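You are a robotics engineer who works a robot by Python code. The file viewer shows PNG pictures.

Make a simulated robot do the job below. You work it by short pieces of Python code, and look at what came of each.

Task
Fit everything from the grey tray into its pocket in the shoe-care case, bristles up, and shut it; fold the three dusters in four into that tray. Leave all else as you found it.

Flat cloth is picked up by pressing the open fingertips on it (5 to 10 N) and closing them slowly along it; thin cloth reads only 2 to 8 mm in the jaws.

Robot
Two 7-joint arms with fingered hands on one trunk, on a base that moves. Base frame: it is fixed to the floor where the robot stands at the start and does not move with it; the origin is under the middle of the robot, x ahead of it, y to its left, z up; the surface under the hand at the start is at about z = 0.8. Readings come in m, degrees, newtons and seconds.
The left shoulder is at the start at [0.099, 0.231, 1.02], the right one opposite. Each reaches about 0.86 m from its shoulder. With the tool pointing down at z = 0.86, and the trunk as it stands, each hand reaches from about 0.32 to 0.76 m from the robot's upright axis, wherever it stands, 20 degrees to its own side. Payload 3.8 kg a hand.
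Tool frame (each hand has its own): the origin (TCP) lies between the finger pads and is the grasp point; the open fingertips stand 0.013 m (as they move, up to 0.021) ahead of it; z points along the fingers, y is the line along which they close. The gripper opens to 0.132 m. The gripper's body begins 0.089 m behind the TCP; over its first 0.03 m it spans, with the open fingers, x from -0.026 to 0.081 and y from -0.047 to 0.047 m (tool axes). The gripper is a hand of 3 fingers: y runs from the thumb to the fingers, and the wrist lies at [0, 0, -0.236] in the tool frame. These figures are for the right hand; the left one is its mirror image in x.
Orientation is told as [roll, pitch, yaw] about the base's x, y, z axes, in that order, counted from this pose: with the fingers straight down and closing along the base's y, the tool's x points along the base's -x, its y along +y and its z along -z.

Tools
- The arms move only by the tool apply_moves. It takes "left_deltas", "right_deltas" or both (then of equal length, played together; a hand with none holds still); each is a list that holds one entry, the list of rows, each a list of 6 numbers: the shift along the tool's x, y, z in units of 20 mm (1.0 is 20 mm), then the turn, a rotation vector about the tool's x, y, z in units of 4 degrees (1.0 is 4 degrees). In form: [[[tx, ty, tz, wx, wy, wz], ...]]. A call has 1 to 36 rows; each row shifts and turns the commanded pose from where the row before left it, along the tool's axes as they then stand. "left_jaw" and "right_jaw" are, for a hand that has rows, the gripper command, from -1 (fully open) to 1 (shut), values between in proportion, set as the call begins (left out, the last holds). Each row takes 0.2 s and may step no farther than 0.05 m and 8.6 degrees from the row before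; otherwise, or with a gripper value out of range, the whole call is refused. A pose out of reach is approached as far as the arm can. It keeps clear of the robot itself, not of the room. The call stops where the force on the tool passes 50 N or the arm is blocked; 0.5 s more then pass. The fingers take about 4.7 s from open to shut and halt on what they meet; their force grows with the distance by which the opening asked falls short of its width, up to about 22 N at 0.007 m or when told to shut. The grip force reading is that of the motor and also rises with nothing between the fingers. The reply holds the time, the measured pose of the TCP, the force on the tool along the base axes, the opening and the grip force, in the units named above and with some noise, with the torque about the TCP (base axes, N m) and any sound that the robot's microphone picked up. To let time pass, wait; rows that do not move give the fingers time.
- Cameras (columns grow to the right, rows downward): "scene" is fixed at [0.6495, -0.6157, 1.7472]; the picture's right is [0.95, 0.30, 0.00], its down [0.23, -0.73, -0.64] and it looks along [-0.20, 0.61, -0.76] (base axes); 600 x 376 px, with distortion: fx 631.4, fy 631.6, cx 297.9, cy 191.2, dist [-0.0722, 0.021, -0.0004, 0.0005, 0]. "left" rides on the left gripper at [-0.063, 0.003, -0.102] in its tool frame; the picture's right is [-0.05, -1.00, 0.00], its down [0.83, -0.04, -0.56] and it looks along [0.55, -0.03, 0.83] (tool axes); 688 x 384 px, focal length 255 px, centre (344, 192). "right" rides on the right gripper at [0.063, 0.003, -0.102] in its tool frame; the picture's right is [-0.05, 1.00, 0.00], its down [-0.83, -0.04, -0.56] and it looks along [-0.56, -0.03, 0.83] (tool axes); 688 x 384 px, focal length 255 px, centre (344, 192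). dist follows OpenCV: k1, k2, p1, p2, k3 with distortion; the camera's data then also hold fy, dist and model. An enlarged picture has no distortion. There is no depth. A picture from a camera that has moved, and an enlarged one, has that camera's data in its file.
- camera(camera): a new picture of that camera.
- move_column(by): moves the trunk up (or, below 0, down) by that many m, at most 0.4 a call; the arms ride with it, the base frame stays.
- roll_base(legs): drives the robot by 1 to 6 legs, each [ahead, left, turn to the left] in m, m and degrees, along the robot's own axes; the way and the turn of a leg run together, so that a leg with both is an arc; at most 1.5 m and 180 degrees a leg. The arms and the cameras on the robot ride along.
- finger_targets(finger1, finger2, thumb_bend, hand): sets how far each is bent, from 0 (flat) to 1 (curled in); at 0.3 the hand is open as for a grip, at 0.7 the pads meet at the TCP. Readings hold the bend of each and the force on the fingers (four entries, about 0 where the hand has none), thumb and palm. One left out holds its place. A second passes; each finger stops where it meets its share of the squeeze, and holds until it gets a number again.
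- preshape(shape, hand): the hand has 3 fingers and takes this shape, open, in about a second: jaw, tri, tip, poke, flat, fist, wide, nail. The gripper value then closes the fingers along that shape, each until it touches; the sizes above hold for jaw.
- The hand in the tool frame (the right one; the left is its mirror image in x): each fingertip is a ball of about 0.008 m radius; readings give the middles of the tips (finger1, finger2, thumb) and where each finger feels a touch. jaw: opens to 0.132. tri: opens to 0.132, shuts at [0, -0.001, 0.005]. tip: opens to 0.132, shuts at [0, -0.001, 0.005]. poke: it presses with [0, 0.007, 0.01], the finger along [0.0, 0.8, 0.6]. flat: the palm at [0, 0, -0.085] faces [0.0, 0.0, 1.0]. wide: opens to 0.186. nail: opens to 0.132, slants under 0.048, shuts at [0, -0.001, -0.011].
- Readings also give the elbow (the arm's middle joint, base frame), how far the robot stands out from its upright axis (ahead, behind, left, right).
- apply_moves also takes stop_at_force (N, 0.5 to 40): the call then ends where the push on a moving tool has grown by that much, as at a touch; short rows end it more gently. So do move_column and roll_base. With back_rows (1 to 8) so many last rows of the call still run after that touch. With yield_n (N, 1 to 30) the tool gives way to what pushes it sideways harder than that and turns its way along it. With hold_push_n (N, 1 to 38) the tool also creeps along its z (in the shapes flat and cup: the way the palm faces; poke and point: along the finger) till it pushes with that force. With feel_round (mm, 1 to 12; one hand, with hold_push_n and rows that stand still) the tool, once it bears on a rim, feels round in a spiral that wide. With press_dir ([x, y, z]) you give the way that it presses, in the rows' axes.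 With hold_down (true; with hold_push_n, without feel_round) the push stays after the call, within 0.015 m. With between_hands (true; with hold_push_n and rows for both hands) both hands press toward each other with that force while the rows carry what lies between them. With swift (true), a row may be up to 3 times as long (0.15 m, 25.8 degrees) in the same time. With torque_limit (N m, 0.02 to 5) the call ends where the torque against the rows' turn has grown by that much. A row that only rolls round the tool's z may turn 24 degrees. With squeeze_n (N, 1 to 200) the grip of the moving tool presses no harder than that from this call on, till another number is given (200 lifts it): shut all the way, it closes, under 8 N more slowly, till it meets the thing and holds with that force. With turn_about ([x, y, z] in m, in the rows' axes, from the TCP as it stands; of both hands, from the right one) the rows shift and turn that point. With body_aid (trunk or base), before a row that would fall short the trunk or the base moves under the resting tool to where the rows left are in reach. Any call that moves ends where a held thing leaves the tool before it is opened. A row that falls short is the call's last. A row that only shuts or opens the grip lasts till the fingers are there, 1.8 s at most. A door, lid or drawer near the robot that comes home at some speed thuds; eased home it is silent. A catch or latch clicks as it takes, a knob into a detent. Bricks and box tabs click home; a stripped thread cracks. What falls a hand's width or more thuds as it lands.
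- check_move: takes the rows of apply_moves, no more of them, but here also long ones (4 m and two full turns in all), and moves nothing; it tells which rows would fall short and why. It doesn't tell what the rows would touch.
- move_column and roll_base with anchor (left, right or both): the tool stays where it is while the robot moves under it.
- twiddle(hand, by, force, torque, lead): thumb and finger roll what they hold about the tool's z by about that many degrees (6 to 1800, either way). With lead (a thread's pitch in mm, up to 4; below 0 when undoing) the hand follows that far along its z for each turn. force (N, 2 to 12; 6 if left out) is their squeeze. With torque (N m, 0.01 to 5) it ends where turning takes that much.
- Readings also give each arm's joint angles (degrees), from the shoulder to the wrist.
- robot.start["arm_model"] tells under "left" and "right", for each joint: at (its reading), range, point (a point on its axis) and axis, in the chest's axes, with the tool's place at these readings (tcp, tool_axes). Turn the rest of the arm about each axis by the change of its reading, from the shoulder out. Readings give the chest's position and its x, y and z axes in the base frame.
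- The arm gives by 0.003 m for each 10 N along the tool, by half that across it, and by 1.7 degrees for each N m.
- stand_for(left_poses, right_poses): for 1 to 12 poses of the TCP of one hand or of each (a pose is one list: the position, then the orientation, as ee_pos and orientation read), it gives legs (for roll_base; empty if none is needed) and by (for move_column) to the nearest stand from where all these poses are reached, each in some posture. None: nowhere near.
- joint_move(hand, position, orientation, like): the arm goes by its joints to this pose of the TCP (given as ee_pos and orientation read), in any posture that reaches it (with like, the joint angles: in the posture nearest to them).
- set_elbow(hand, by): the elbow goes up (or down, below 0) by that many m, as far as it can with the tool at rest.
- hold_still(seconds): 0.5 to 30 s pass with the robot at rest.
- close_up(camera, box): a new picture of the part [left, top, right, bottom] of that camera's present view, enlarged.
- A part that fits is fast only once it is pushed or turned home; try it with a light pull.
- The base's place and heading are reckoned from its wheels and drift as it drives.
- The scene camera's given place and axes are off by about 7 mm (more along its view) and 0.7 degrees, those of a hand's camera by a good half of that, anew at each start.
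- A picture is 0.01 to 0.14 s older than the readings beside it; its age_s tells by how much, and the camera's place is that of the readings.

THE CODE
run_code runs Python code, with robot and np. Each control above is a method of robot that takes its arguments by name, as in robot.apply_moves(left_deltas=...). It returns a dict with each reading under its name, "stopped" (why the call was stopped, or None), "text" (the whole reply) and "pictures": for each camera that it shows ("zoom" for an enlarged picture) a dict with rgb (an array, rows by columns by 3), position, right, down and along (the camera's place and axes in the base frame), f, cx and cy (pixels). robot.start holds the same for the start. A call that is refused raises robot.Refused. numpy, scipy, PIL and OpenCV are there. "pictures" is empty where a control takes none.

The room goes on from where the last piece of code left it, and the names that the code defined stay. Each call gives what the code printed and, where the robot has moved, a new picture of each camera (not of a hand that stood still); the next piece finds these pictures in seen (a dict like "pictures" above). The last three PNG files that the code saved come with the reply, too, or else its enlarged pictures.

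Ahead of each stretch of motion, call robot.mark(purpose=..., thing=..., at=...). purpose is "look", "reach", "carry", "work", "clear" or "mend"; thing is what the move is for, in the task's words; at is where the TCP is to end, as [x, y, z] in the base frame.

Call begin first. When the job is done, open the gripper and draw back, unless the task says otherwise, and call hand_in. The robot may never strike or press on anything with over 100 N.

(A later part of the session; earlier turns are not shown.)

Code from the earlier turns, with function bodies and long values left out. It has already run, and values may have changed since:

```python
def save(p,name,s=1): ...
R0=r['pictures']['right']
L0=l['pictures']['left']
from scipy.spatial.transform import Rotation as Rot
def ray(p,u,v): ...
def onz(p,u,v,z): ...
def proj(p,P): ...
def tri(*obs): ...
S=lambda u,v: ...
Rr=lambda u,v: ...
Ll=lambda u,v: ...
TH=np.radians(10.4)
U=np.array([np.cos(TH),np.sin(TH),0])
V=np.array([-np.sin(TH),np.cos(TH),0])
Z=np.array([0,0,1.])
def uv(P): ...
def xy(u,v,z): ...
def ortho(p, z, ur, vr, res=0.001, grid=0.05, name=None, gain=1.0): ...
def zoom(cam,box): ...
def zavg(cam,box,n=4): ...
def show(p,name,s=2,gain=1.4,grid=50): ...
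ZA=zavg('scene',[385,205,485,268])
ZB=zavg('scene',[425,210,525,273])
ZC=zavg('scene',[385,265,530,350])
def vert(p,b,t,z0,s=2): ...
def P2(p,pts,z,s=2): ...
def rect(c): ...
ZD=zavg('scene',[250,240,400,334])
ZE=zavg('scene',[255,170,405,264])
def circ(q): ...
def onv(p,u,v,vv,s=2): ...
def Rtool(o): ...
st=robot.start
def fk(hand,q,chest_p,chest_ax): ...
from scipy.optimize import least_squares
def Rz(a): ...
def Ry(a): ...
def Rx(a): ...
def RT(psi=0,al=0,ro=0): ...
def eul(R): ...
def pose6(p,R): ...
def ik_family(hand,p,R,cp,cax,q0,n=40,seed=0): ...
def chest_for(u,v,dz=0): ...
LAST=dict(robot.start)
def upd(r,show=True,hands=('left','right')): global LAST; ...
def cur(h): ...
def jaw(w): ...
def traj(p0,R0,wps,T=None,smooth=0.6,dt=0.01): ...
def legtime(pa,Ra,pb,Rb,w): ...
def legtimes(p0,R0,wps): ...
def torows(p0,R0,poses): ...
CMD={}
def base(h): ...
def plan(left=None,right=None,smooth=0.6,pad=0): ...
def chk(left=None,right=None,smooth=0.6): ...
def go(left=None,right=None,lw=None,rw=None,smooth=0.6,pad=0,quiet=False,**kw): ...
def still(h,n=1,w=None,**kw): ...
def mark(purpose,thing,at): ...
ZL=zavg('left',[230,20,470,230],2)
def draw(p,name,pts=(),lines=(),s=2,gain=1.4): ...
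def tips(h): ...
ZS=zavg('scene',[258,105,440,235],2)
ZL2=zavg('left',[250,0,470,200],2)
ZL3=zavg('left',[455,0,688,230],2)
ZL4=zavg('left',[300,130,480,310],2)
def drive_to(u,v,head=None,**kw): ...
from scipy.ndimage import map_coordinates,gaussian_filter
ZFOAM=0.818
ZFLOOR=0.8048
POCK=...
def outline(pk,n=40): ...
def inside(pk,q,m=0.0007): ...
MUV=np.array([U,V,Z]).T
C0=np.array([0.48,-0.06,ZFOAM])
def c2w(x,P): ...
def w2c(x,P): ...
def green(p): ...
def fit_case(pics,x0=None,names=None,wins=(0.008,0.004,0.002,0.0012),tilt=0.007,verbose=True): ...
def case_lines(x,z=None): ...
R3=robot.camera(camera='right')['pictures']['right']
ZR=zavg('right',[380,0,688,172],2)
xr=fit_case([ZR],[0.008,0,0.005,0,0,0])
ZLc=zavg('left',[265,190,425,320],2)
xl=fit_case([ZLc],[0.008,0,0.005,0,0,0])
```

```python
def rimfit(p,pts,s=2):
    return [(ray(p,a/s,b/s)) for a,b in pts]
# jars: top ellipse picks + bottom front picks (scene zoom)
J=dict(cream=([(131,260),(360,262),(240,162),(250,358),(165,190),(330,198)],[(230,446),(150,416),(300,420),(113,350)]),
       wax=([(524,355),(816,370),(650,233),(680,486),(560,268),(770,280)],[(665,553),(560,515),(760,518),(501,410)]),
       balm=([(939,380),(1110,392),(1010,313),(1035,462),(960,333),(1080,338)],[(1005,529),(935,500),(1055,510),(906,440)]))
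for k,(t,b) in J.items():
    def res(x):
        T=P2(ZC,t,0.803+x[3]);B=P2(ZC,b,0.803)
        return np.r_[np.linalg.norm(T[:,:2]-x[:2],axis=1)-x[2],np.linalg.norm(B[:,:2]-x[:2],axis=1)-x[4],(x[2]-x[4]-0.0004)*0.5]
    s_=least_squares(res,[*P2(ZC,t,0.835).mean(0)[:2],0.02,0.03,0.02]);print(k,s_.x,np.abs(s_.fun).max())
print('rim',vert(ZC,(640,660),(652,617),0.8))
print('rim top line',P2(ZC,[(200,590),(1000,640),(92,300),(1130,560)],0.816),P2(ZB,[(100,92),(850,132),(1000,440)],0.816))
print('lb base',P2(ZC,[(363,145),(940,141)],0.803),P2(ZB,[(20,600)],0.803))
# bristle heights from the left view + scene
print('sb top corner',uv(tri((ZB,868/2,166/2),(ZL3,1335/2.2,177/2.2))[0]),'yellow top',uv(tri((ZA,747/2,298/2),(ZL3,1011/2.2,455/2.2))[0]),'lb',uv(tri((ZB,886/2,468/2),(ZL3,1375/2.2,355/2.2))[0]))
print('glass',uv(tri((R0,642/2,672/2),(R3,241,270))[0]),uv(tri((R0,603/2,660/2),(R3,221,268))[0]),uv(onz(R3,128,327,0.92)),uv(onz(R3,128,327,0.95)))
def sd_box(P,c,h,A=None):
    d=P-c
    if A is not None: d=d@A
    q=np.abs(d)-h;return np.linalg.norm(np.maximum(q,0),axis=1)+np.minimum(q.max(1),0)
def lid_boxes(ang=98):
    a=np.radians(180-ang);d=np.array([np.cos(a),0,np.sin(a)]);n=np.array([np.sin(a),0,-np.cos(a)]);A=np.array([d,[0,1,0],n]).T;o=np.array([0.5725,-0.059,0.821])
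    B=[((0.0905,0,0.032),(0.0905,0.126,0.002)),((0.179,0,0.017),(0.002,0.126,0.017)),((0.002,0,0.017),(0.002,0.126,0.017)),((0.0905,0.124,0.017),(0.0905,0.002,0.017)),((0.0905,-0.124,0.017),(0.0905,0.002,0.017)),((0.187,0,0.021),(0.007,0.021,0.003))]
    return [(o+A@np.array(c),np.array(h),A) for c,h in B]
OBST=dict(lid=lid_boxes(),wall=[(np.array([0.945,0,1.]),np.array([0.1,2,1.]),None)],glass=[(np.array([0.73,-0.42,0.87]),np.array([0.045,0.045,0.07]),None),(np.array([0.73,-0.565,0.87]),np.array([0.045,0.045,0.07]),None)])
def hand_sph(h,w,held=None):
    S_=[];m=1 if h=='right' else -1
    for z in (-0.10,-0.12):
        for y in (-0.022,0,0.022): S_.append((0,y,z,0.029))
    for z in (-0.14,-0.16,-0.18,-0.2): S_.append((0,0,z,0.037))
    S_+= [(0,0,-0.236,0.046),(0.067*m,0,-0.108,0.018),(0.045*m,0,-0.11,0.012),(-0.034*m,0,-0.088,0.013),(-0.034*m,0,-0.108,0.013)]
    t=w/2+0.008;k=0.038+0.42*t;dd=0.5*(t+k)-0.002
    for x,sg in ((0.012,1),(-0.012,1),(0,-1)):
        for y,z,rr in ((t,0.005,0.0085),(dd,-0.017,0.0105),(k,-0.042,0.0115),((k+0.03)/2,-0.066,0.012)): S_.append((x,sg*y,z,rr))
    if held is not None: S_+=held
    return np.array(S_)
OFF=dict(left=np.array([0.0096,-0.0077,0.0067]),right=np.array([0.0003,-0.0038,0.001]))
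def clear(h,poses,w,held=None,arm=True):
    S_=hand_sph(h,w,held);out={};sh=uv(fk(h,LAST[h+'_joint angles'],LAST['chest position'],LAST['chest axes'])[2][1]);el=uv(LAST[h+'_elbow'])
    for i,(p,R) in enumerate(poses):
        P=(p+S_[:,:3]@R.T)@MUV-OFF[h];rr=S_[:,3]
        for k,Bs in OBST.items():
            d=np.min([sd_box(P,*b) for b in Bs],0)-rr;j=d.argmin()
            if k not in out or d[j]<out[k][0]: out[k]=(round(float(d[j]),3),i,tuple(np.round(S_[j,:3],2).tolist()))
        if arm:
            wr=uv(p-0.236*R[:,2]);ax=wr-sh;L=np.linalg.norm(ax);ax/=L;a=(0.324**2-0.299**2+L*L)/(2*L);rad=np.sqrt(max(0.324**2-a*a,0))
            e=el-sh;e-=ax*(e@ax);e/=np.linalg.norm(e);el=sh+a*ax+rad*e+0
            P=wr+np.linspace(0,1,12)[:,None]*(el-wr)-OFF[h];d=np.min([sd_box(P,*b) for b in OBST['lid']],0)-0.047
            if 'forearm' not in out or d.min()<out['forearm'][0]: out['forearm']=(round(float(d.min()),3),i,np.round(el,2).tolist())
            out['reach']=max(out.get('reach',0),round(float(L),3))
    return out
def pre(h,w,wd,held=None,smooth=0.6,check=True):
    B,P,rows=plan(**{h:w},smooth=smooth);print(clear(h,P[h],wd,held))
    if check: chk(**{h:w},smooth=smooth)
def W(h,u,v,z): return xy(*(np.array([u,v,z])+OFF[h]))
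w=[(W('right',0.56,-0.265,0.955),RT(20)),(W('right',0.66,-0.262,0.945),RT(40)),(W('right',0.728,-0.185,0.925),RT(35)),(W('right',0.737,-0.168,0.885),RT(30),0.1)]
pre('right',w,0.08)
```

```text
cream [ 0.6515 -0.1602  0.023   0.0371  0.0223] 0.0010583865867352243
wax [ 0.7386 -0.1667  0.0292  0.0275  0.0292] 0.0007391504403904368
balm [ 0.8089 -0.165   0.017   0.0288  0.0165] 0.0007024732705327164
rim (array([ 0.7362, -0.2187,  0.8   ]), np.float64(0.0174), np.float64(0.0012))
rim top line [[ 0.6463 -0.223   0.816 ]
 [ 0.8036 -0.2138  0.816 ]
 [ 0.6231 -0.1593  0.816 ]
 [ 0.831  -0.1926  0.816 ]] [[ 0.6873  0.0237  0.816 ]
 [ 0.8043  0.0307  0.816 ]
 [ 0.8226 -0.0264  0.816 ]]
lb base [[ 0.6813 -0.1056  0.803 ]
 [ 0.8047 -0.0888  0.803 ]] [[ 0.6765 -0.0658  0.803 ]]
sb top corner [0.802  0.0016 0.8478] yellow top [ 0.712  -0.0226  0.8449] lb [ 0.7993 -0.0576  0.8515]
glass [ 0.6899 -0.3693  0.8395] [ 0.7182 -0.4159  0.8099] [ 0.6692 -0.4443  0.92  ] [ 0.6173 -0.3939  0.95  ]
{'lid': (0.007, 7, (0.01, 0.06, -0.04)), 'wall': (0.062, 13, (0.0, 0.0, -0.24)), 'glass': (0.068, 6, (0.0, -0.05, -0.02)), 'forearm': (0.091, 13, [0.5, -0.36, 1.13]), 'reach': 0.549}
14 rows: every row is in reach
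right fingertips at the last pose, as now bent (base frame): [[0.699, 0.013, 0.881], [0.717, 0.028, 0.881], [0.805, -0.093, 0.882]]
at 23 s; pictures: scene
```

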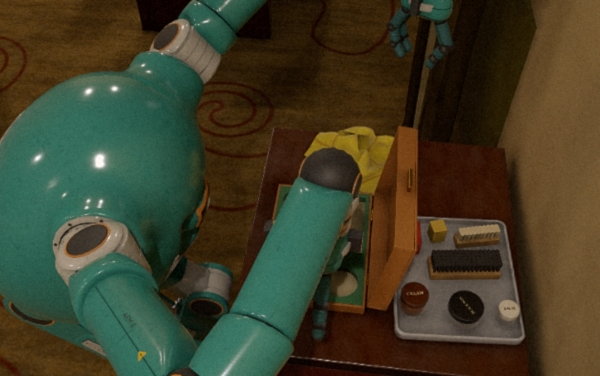

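```python
for z in (0.90,0.92,0.94,0.96):
    q=P2(R3,[(227,338),(30,331),(70,352),(205,351),(55,305),(205,318)],z,1);print(z,circ(q))
w=[(W('right',0.56,-0.285,0.955),RT(15)),(W('right',0.67,-0.282,0.945),RT(30)),(W('right',0.730,-0.19,0.925),RT(30)),(W('right',0.7386,-0.1667,0.875),RT(30),0.1)]
pre('right',w,0.08,check=False)
```

```text
0.9 (array([ 0.7269, -0.4847]), np.float64(0.1925336336112467))
0.92 (array([ 0.6892, -0.4502]), np.float64(0.16675938547052244))
0.94 (array([ 0.6516, -0.4156]), np.float64(0.14098513732979012))
0.96 (array([ 0.6139, -0.3811]), np.float64(0.11521088918906747))
{'lid': (0.021, 7, (0.01, 0.06, -0.04)), 'wall': (0.06, 14, (0.0, 0.0, -0.24)), 'glass': (0.046, 6, (0.0, -0.05, -0.02)), 'forearm': (0.084, 14, [0.5, -0.35, 1.13]), 'reach': 0.549}
at 23 s; pictures: none, as the robot has not moved
```

```python
ZG2=zavg('right',[0,200,330,384],2)
Ls=[]
for c in ((0.718,-0.416),(0.72,-0.56)):
    for z in (0.81,0.9,0.92):
        P=outline(('c',c[0],c[1],0.075))[0];Ls.append(np.c_[P,np.full(len(P),z)]@MUV.T)
draw(ZG2,'a.png',lines=Ls)
ZO2=zavg('right',[0,40,300,250],2);show(ZO2,'b.png')
```

```text
at 23 s; pictures: a.png, b.png
```

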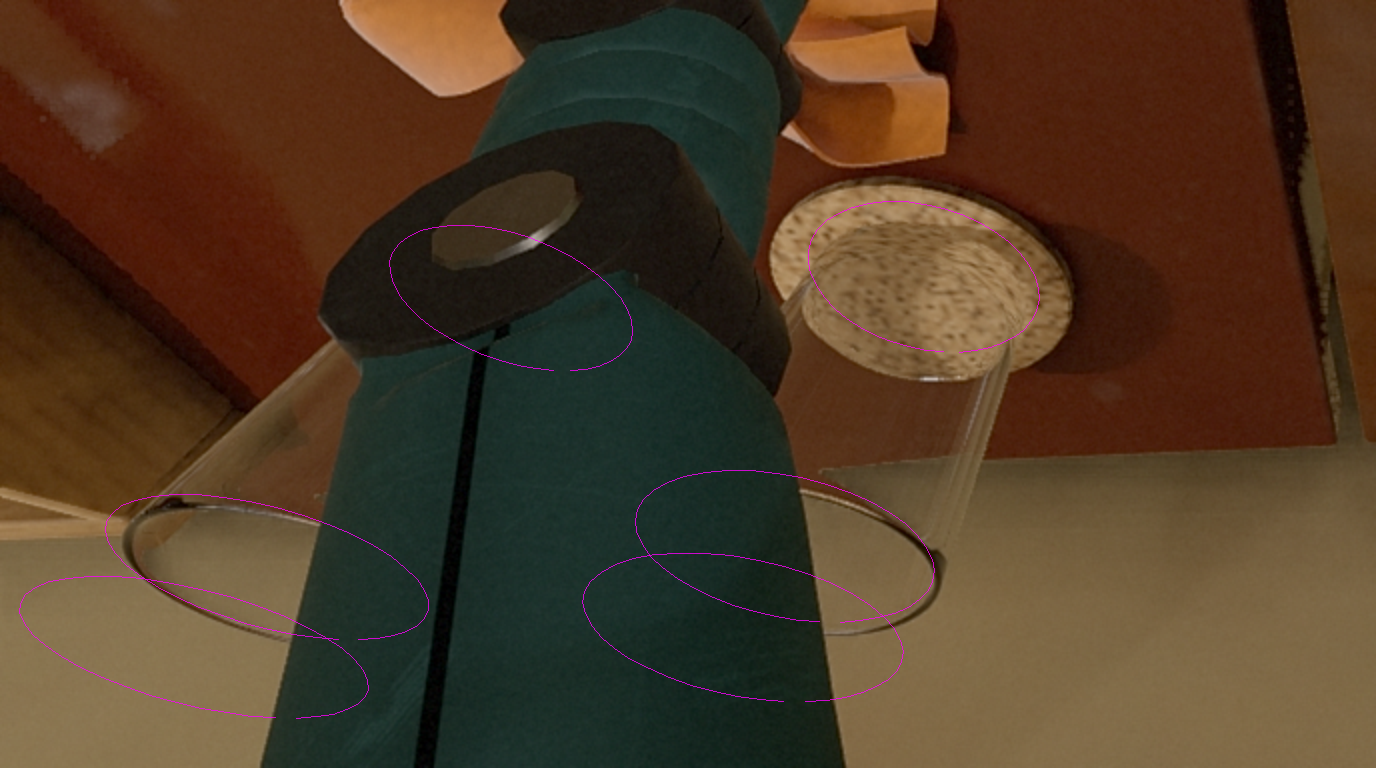

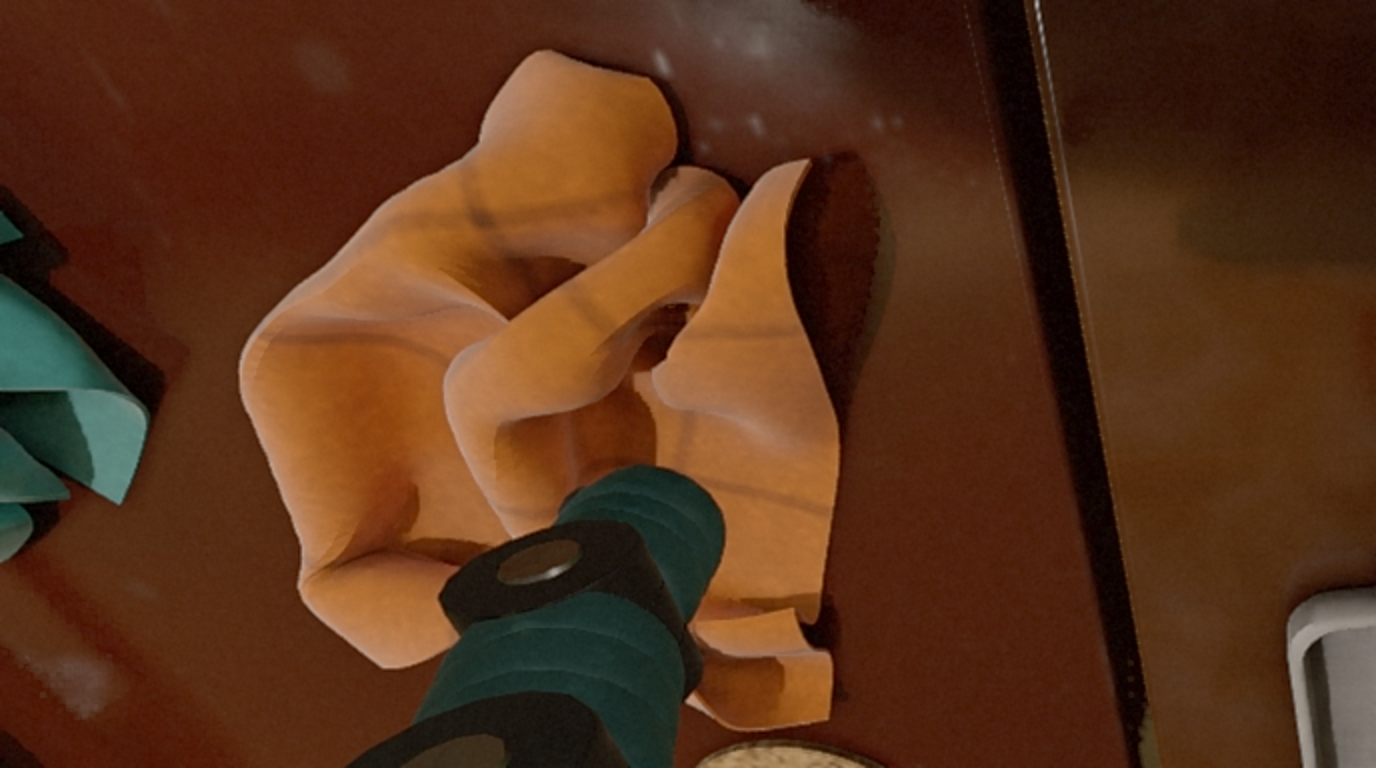

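```python
OBST['glass']=[(np.array([0.722,-0.413,0.855]),np.array([0.038,0.038,0.055]),None),(np.array([0.72,-0.555,0.855]),np.array([0.038,0.038,0.055]),None)]
mark('reach','black wax tin',W('right',0.7386,-0.1667,0.831))
r=go(right=w,rw=0.076)
ZW=zavg('right',[225,70,465,270],2);ZWs=zavg('scene',[410,230,540,345],2)
def cyl_lines(c,d,z0,z1):
    P=outline(('c',c[0],c[1],d),48)[0];P=np.r_[P,P[:1]];return [np.c_[P,np.full(len(P),z)]@MUV.T for z in (z0,z1)]
o=OFF['right']
draw(ZW,'a.png',pts=tips('right'),lines=cyl_lines((0.7386+o[0],-0.1667+o[1]),0.0584,0.803+o[2],0.8305+o[2]));draw(ZWs,'b.png',pts=tips('right'))
```

```text
t=26.6 stopped=None
  right uv [ 0.7386 -0.17    0.8763] ro/al/psi [-0.1 -0.1 29.9] F [-0.3, -0.1, -0.1] w 0.0766 gf 0.0 ff [0.1, 0.1, 0.0, 0.0, 0.0, 0.1] elb [ 0.515 -0.365  1.078] q [129  49 -79  67 100 -96 -73]
  TEXT: right joints allow a turn about the tool's z of: [250.0, -90.0] | stops so far: 1
at 27 s; pictures: scene, right, a.png, b.png
```

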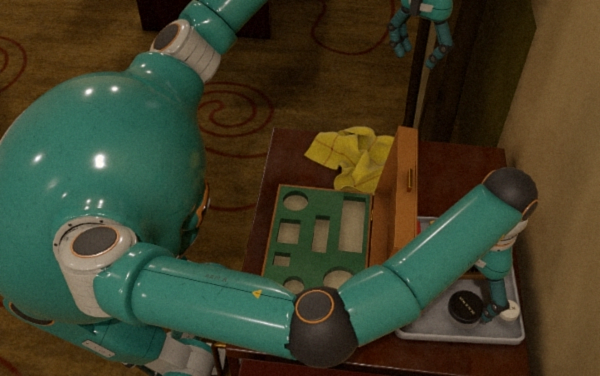

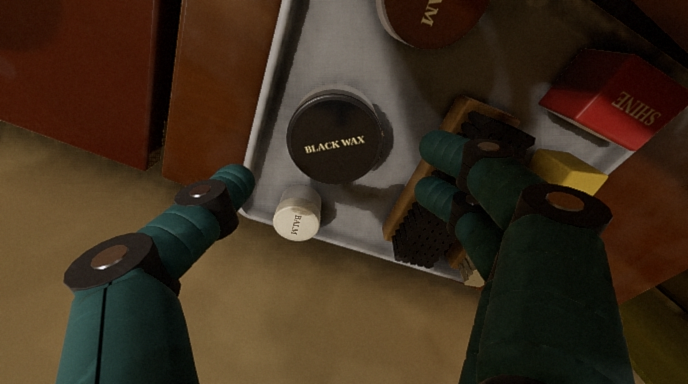

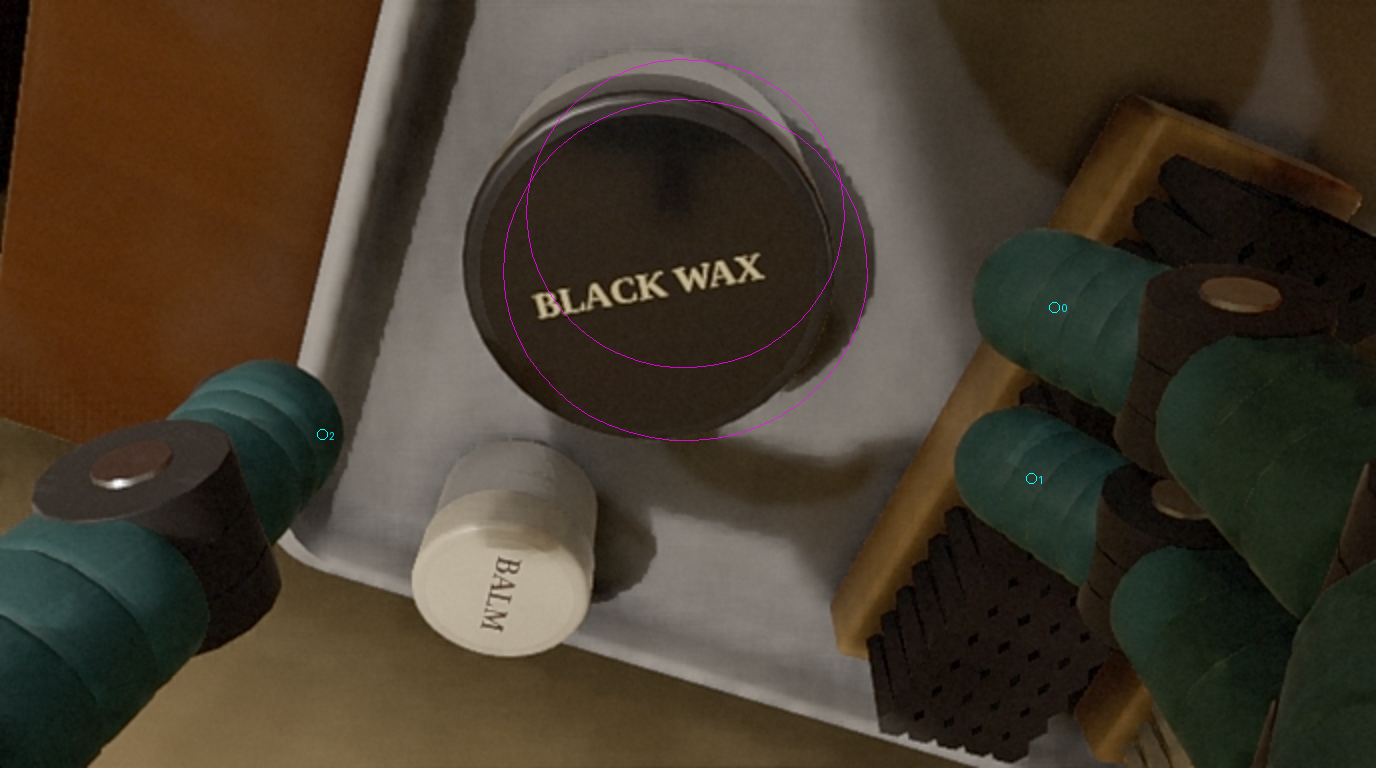

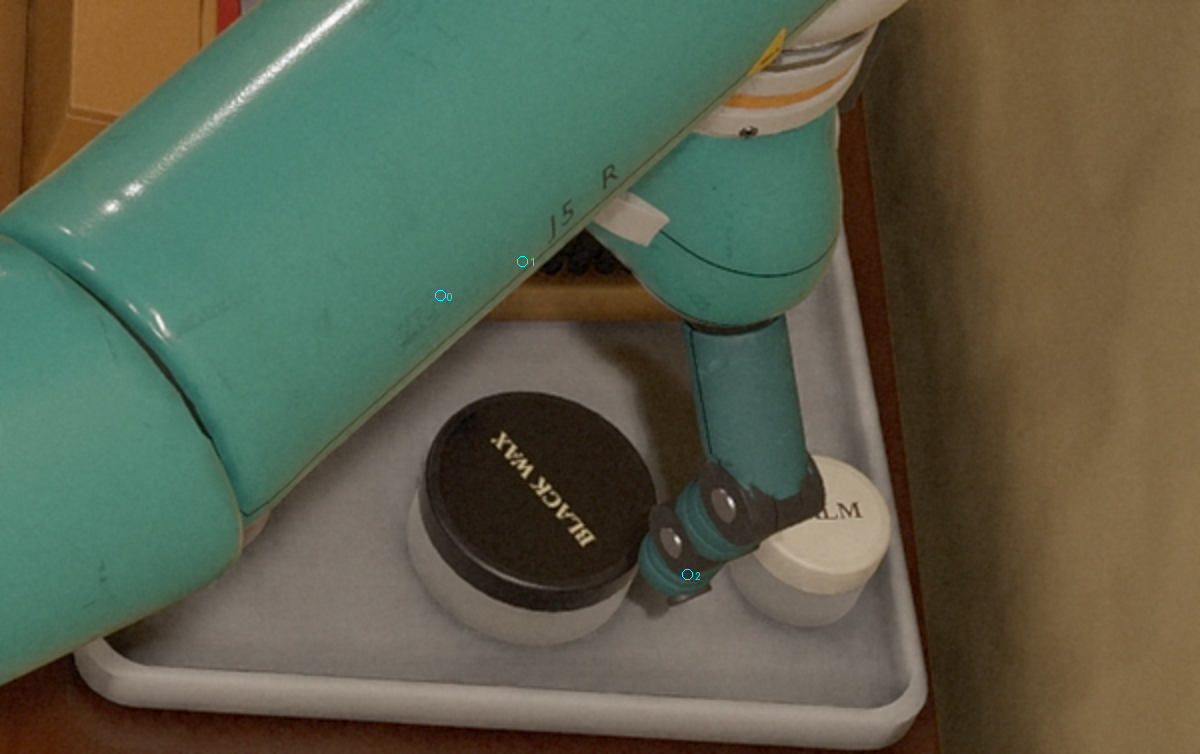

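```python
CAMT={'right':dict(pos=np.array([0.063,0.003,-0.102])),'left':dict(pos=np.array([-0.063,0.003,-0.102]))}
def tipfit(h,data,x0=np.zeros(3)):
    # data: (pic, tcp, Rtool, tips in tool frame); unknown: camera shift in tool axes, visual radius
    x=np.r_[x0,0.008]
    for win in (0.006,0.003,0.0015):
        obs=[]
        for p,pp,R,tt in data:
            a=gaussian_filter(np.asarray(p['rgb'],float),(0.8,0.8,0));G=((a[...,1]+a[...,2])/2-a[...,0])/(a.sum(2)/3+10);H,W_=G.shape
            for t in tt:
                t=np.array(t);c=pp+R@(t-x[:3]);vd=c-p['position'];vd/=np.linalg.norm(vd)
                dd=R@np.array([0,-np.sign(t[1])*0.55,0.83]);dd-=vd*(dd@vd);dd/=np.linalg.norm(dd);e=np.cross(vd,dd)
                for an in np.radians(np.arange(-70,71,10)):
                    n=np.cos(an)*dd+np.sin(an)*e;s=np.linspace(x[3]-win,x[3]+win,41);Q=proj(p,c+s[:,None]*n)
                    if Q.min()<1 or Q[:,0].max()>W_-2 or Q[:,1].max()>H-2: continue
                    pr=map_coordinates(G,[Q[:,1]-.5,Q[:,0]-.5],order=1);g=-np.gradient(pr);j=g.argmax()
                    if pr[max(j-6,0)]-pr[min(j+6,40)]<0.2: continue
                    obs.append((ray(p,*Q[j]),pp,R,t))
        def res(x): return np.array([np.linalg.norm(np.cross(pp+R@(t-x[:3])-o,d))-x[3] for (o,d),pp,R,t in obs])/0.0004
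        s_=least_squares(res,x,loss='cauchy');x=s_.x
    print(h,'shift',np.round(x[:3]*1e3,1),'r',round(x[3]*1e3,1),len(obs),np.median(abs(s_.fun))*0.4);return x
pr_,Rr_=cur('right');t76=[[0.012,0.0463,0.005],[-0.012,0.0463,0.005],[0,-0.0468,0.004]];t132=[[0.012,0.074,0.005],[-0.012,0.074,0.005],[0,-0.075,0.004]]
print(LAST['right_fingertips'])
xr_=tipfit('right',[(ZW,pr_,Rr_,LAST['right_fingertips']),(R0,np.array(st['right_ee_pos']),Rtool(st['right_orientation']),t132)])
pl1=xy(0.5027,0.0468,0.8848);Rl1=RT(90.1,-0.1,-0.1)
t49=[[-0.012,0.0316,0.0056],[0.012,0.0316,0.0056],[0,-0.0336,0.0041]];t40=[[-0.012,0.0275,0.0056],[0.012,0.0275,0.0056],[0,-0.0285,0.0041]]
xl_=tipfit('left',[(ZL,pl1,Rl1,t49),(L0,np.array(st['left_ee_pos']),Rtool(st['left_orientation']),t132),(ZL4,xy(0.5601,0.1703,1.0392),RT(44.9,0.2,0.1),LAST['left_fingertips'])])
```

```text
[[0.0123, 0.0444, 0.0054], [-0.0126, 0.0452, 0.0054], [-0.0002, -0.0472, 0.0042]]
right shift [-3.6  3.4  5. ] r 7.7 63 0.20307275896108357
left shift [-1.3  0.1  3.5] r 8.4 124 0.38955545477129416
at 27 s; pictures: none, as the robot has not moved
```

```python
CSH=dict(right=xr_[:3].copy(),left=xl_[:3].copy())
def cal(p,h,R=None):
    q=dict(p);R=cur(h)[1] if R is None else R;q['position']=np.array(p['position'])+R@CSH[h];return q
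def look(cam,box=None,n=2):
    ps=[(zoom(cam,box) if box is not None else robot.camera(camera=cam)['pictures'][cam]) for i in range(n)]
    p=dict(ps[0]);p['rgb']=np.mean([np.asarray(q['rgb'],float) for q in ps],0)
    for k in ('position','right','down','along'): p[k]=np.mean([q[k] for q in ps],0)
    return p if cam=='scene' else cal(p,cam)
xr=fit_case([cal(ZR,'right',RT(-0.7,0.4,-0.2))],[0.003,0,-0.003,0,0,0]);xl=fit_case([cal(ZLc,'left')],[0.008,-0.007,0.004,0,0,0])
OFF['right']=xr[:3].copy();OFF['left']=xl[:3].copy()
def edgefit(p,model,x0,wins=(0.005,0.0025,0.0012),prior=None,thr=6,verbose=True):
    """model(x)-> points, outward normals (world). Fits x to the colour edges."""
    a=gaussian_filter(255*(np.clip(np.asarray(p['rgb'],float),0,255)/255)**0.6,(0.8,0.8,0));H,W_=a.shape[:2];x=np.array(x0,float)
    for win in wins:
        P,N=model(x);s=np.linspace(-win,win,41);Q=proj(p,(P[:,None]+s[None,:,None]*N[:,None]).reshape(-1,3)).reshape(len(P),41,2)
        pr=np.stack([map_coordinates(a[...,c],[Q[...,1]-.5,Q[...,0]-.5],order=1,mode='nearest') for c in range(3)],-1)
        step=np.linalg.norm(Q[:,1]-Q[:,0],axis=1)[:,None]
        g=np.linalg.norm(np.gradient(pr,axis=1),axis=2)/step*np.exp(-0.5*(s/win)**2);j=g[:,1:-1].argmax(1)+1;ii=np.arange(len(P))
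        ok=(g[ii,j]>thr*0.5)&(Q[...,0].min(1)>1)&(Q[...,0].max(1)<W_-2)&(Q[...,1].min(1)>1)&(Q[...,1].max(1)<H-2)
        q=Q[ii,j];t=proj(p,P+1e-4*model_t(N))-proj(p,P);t/=np.linalg.norm(t,axis=1)[:,None]
        n=np.c_[-t[:,1],t[:,0]]*(np.linalg.norm(P-p['position'],axis=1)/p['f'])[:,None]
        def res(x):
            r=((proj(p,model(x)[0])-q)*n).sum(1)[ok]/0.0003
            return np.r_[r,prior(x)] if prior else r
        sol=least_squares(res,x,loss='cauchy',f_scale=max(1,win/0.002),x_scale=1e-3);x=sol.x
    r=sol.fun[:ok.sum()]*0.3
    if verbose: print('edgefit',np.round(x,4),'n',len(r),'inl',(abs(r)<0.4).sum(),'med',round(float(np.median(abs(r))),2))
    return x
def model_t(N): return np.cross(Z,N)
def jar_model(p,d,hgt,c0):
    cam=uv(p['position']);a0=np.arctan2(c0[1]-cam[1],c0[0]-cam[0])
    af=a0+np.radians(np.linspace(-80,80,33));an=a0+np.pi+np.radians(np.linspace(-55,55,19))
    def m(x):
        Nf=np.c_[np.cos(af),np.sin(af),0*af];Nn=np.c_[np.cos(an),np.sin(an),0*an]
        P=np.r_[x[:3]+Nf*(d/2-0.0002)+[0,0,hgt-0.0003],x[:3]+Nn*(d/2-0.0006)+[0,0,0.0003]]
        return P@MUV.T,np.r_[Nf,Nn]@MUV.T
    return m
JAR=dict(wax=(0.7386,-0.1667,0.0584,0.0278),balm=(0.8089,-0.165,0.034,0.029),cream=(0.6515,-0.1602,0.046,0.037))
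def find_jar(p,k,c0,sz=0.004):
    d,hg=JAR[k][2:];return edgefit(p,jar_model(p,d,hg,c0),c0,prior=lambda x:[(x[2]-c0[2])/sz])
PW=look('right',[260,70,420,250])
xw=find_jar(PW,'wax',np.array([0.7386,-0.1667,0.803])+OFF['right']);xb=find_jar(PW,'balm',np.array([0.8089,-0.165,0.803])+OFF['right'])
draw(PW,'a.png',pts=tips('right'),lines=cyl_lines(xw,0.0584,xw[2],xw[2]+0.0278)+cyl_lines(xb,0.034,xb[2],xb[2]+0.029));
```

```text
case fit: d(mm) [ 4.  -0.6 -4. ] rot(deg) [-0.21 -0.05 -0.1 ] n 105 inl 88 med mm 0.16
case fit: d(mm) [10.8 -6.2  3.8] rot(deg) [-0.54 -0.58 -0.01] n 111 inl 79 med mm 0.25
edgefit [ 0.7449 -0.1705  0.7961] n 52 inl 40 med 0.22
edgefit [ 0.8104 -0.17    0.8027] n 51 inl 51 med 0.07
at 27 s; pictures: a.png
```

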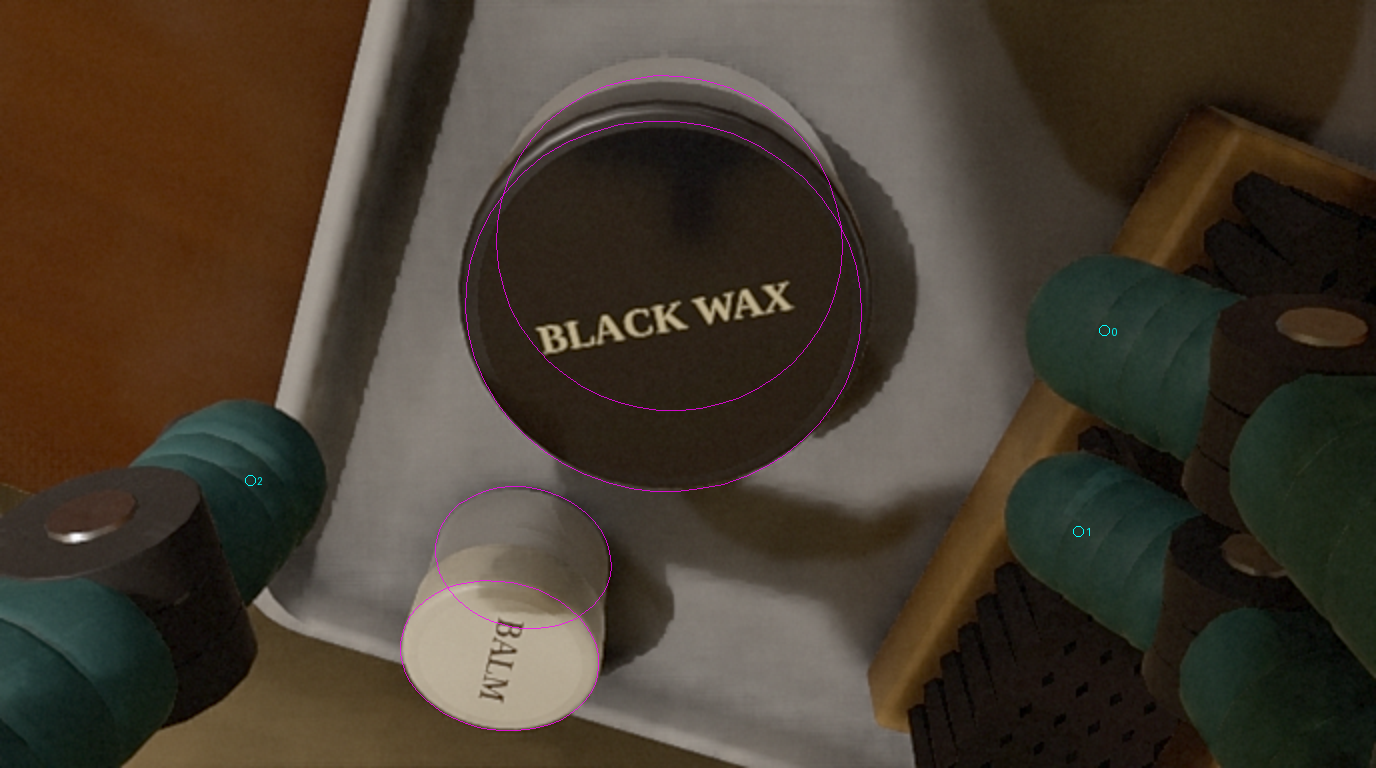

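```python
c0=np.array([0.7386,-0.1667,0.803])+(xb-[0.8089,-0.165,0.803])
xw=edgefit(PW,jar_model(PW,0.0584,0.0278,c0),c0,wins=(0.002,0.001),prior=lambda x:[(x[2]-c0[2])/0.003])
draw(PW,'a.png',lines=cyl_lines(xw,0.0584,xw[2],xw[2]+0.0278));
```

```text
edgefit [ 0.7405 -0.1721  0.8031] n 52 inl 51 med 0.05
at 27 s; pictures: a.png
```

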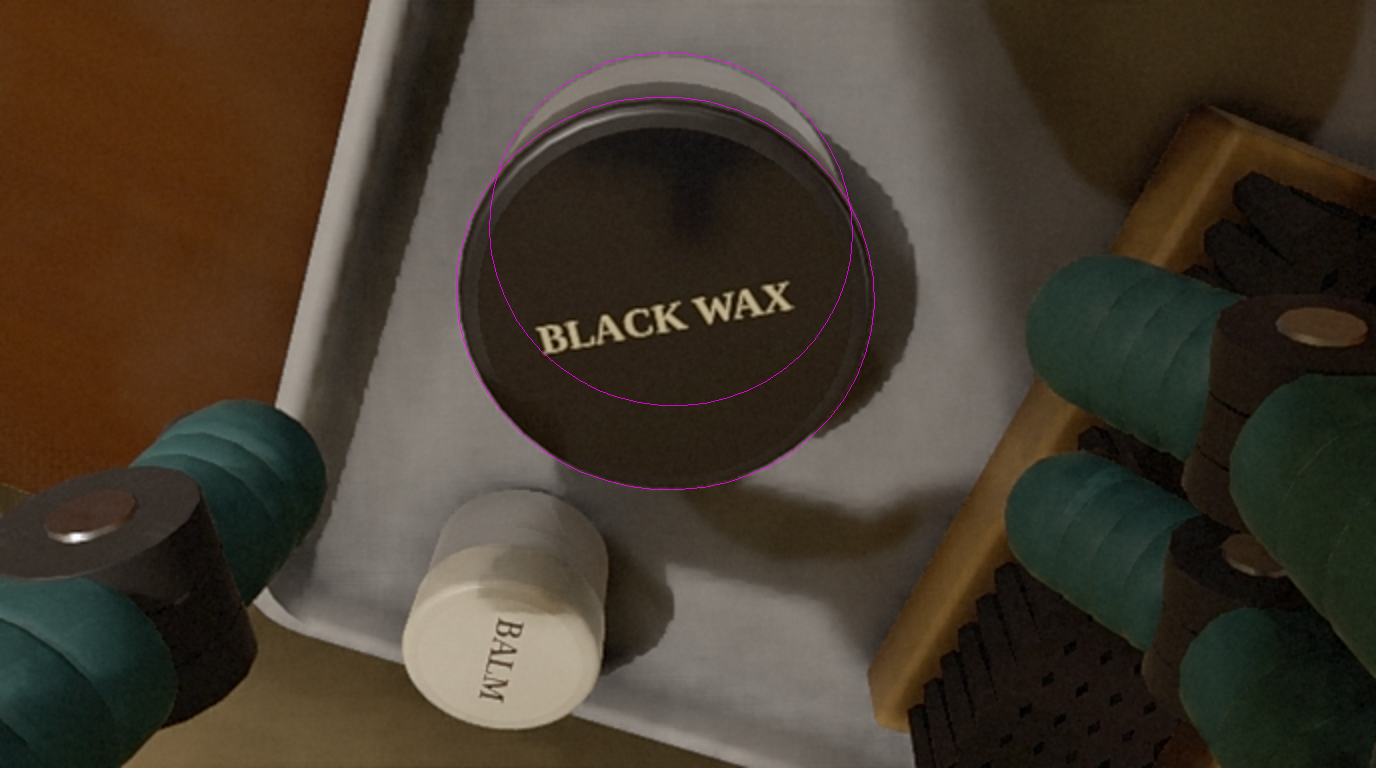

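```python
g=xy(xw[0],xw[1],xw[2]+0.0268)
mark('reach','black wax tin',g)
r=go(right=[(g+[0,0,0.02],RT(36),0.08),(g,RT(36),0.04)],rw=0.073,smooth=0.4)
r=still('right',1,w=0.0,squeeze_n=14);print(LAST['right_fingertips'])
```

```text
t=28.2 stopped=None
  right uv [ 0.7404 -0.1724  0.83  ] ro/al/psi [-0.1 -0.1 35.8] F [-0.2, 0.1, 0.0] w 0.074 gf 0.0 ff [0.1, 0.0, 0.0, 0.0, 0.1, 0.0] elb [ 0.517 -0.37   1.058] q [125  49 -81  69  99 -91 -79]
  TEXT: right joints allow a turn about the tool's z of: [250.0, -90.0] | stops so far: 1
t=29.9 stopped=None
  right uv [ 0.7404 -0.1724  0.8297] ro/al/psi [-0.1 -0.1 35.8] F [-0.2, 0.2, 0.0] w 0.0497 gf 13.8 ff [6.7, 6.8, 0.0, 0.1, 13.2, 0.1] elb [ 0.517 -0.37   1.058] q [125  49 -81  69  99 -91 -79]
  TEXT: right joints allow a turn about the tool's z of: [250.0, -90.0] | stops so far: 1
[[0.0116, 0.0336, 0.0058], [-0.0127, 0.0338, 0.0049], [0.0, -0.0344, 0.0043]]
at 30 s; pictures: scene, right
```

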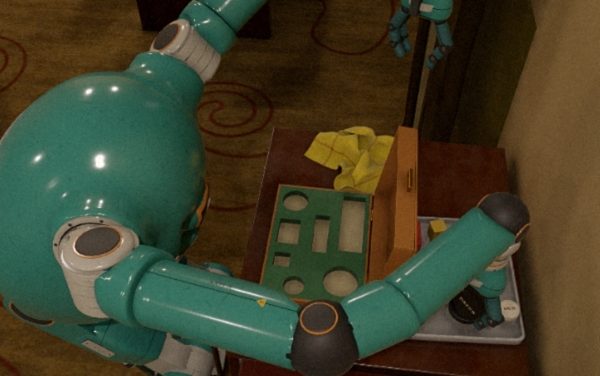

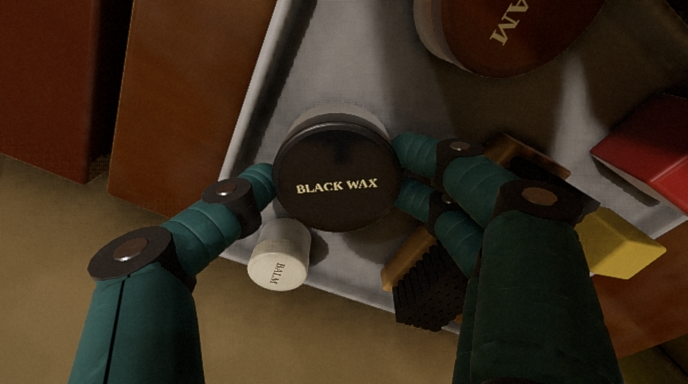

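```python
PH=look('right',[260,70,420,250]);p_,R_=cur('right')
xh=edgefit(PH,jar_model(PH,0.0584,0.0278,xw),xw,wins=(0.002,0.001),prior=lambda x:[(x[2]-xw[2])/0.002])
inh=R_.T@(xy(*xh)-p_);print('in hand',inh)
h='right';pk=POCK['wax']
hov=W(h,pk[1],pk[2],ZFOAM+0.014+0.0268)
w=[(g+[0,0,0.05],None,0.1),(W(h,0.70,-0.275,0.905),RT(25)),(W(h,0.555,-0.285,0.905),RT(5)),(W(h,0.515,-0.20,0.895),RT(0)),(hov+[0,0,0.015],RT(0),0.12),(hov,RT(0),0.05)]
pre(h,w,0.055,check=False)
mark('carry','black wax tin',hov-[0,0,0.027])
r=go(right=w)
def hover_jar(h,k,inh,box=[190,30,500,300]):
    p=look(h,box);pp,R=cur(h);c0=uv(pp+R@inh)
    x=edgefit(p,jar_model(p,*JAR[k][2:],c0),c0,wins=(0.0015,0.001),prior=lambda x:[(x[2]-c0[2])/0.001])
    pf=look(h);xc=fit_case([pf,p],np.r_[OFF[h],0,0,0],tilt=0.004)
    pc=uv(c2w(xc,[POCK[k][1],POCK[k][2],ZFOAM])[0]);print('thing',x,'pred',c0,'pocket',pc,'move',pc-x)
    draw(p,'a.png',lines=cyl_lines(x,JAR[k][2],x[2],x[2]+JAR[k][3])+case_lines(xc));return x,pc,xc
x_,pc,xc=hover_jar(h,'wax',inh)
```

```text
edgefit [ 0.7406 -0.1723  0.8035] n 52 inl 51 med 0.06
in hand [-0.0001 -0.      0.0262]
{'lid': (0.028, 16, (-0.03, 0.0, -0.11)), 'wall': (0.062, 0, (0.0, 0.0, -0.24)), 'glass': (0.05, 7, (0.0, -0.04, -0.02)), 'forearm': (0.047, 0, [0.52, -0.37, 1.06]), 'reach': 0.548}
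t=34.3 stopped=None
  right uv [ 0.5302 -0.1374  0.855 ] ro/al/psi [ 0.   0.  -0.2] F [0.2, 0.2, -0.9] w 0.0497 gf 14.3 ff [6.7, 6.7, 0.0, 0.0, 13.3, 0.0] elb [ 0.48  -0.432  1.102] q [131  63 -80 121 106 -86  -4]
  TEXT: right joints allow a turn about the tool's z of: [180.0, -170.0] | stops so far: 1
edgefit [ 0.5305 -0.1376  0.8286] n 52 inl 49 med 0.07
case fit: d(mm) [ 4.8 -2.3 -2.5] rot(deg) [-0.11  0.1   0.22] n 122 inl 98 med mm 0.2
thing [ 0.5305 -0.1376  0.8286] pred [ 0.5303 -0.1374  0.8288] pocket [ 0.5314 -0.1392  0.8156] move [ 0.0009 -0.0016 -0.013 ]
at 34 s; pictures: scene, right, a.png
```

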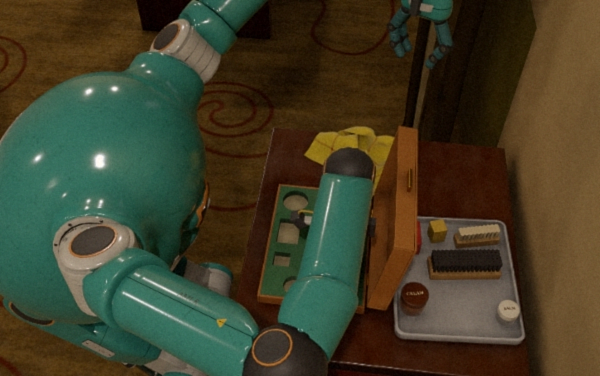

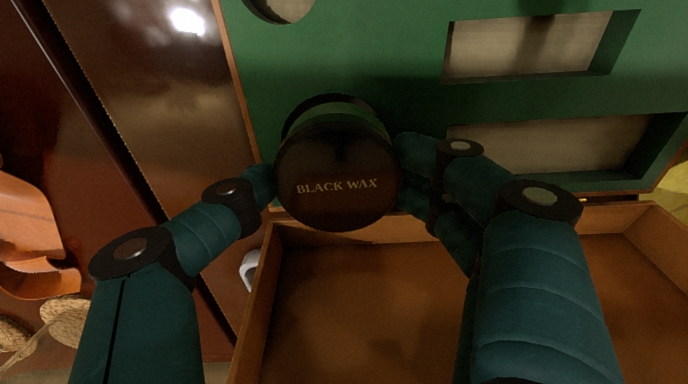

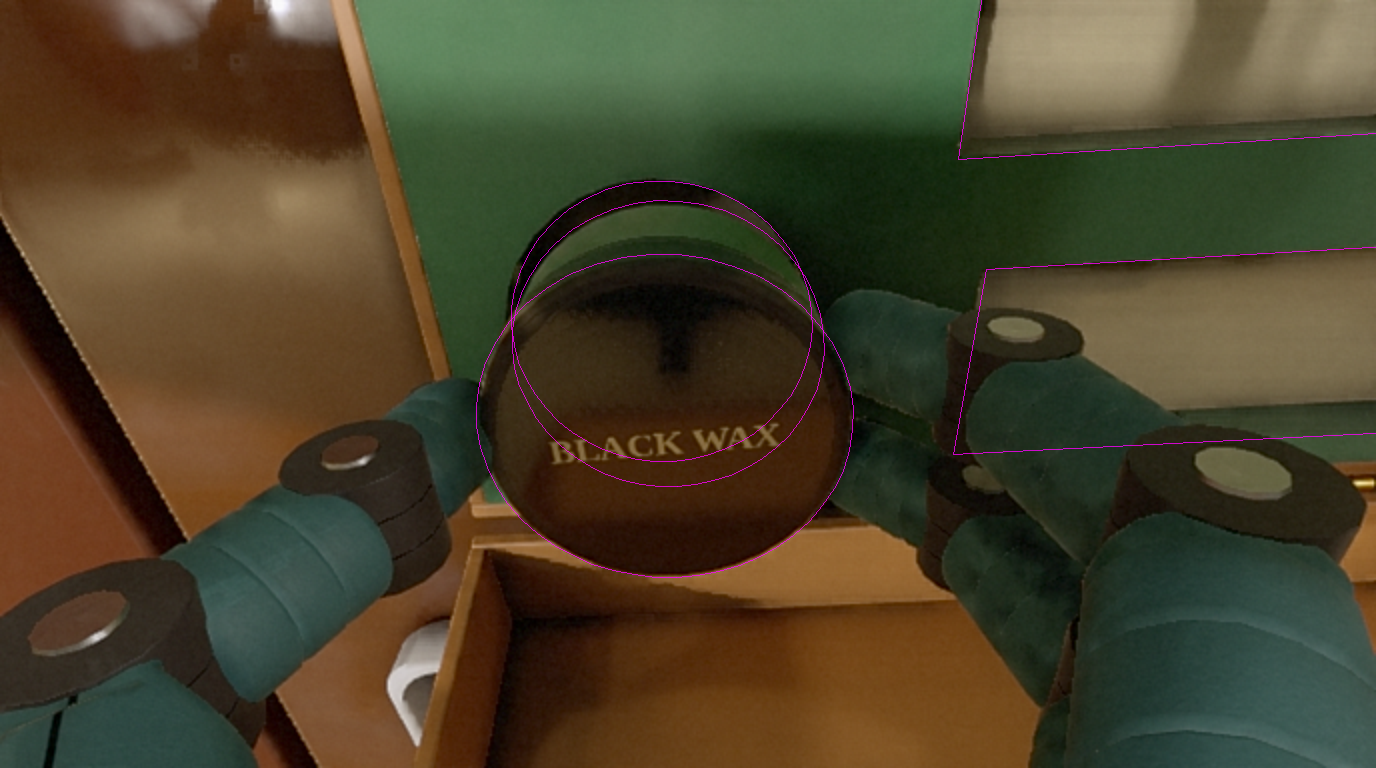

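```python
def insert(h,d,Rn=None,extra=0.0008,f=4):
    p,R=base(h);pm,_=cur(h);dz=d[2]
    a=p+xy(d[0],d[1],0)+[0,0,dz+0.004];b=p+xy(d[0],d[1],0)+[0,0,dz-(ZFOAM-ZFLOOR)-extra]
    r=go(**{h:[(a,Rn if Rn is not None else R,0.025),(b,None,0.018)]},smooth=0.3,stop_at_force=f)
    print('depth below foam mm',round((pm[2]+dz-cur(h)[0][2])*1e3,1));return r
mark('carry','black wax tin',cur('right')[0]+xy(0.0008,-0.0019,-0.026))
r=insert('right',[0.0008,-0.0019,-0.013])
show(look('right',[190,30,500,300]),'a.png');
```

```text
t=36.4 stopped=stopped in row 8 (right hand): the force on the tool changed by as much as was asked; the commanded pose now lies on the row's line, as far along as the tool got
  right uv [ 0.5309 -0.1394  0.8333] ro/al/psi [ 0.   0.  -0.1] F [0.4, -0.1, 0.7] w 0.0499 gf 14.2 ff [7.1, 7.1, 0.0, 0.0, 14.0, 0.0] elb [ 0.483 -0.434  1.09 ] q [129  63 -81 122 103 -85  -4]
  TEXT: right joints allow a turn about the tool's z of: [180.0, -170.0] | stops so far: 1 | stopped in row 8 (right hand): the force on the tool changed by as much as was asked; the commanded pose now lies on the row's line, as far along as the tool got
depth below foam mm 8.7
at 36 s; pictures: scene, right, a.png
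```

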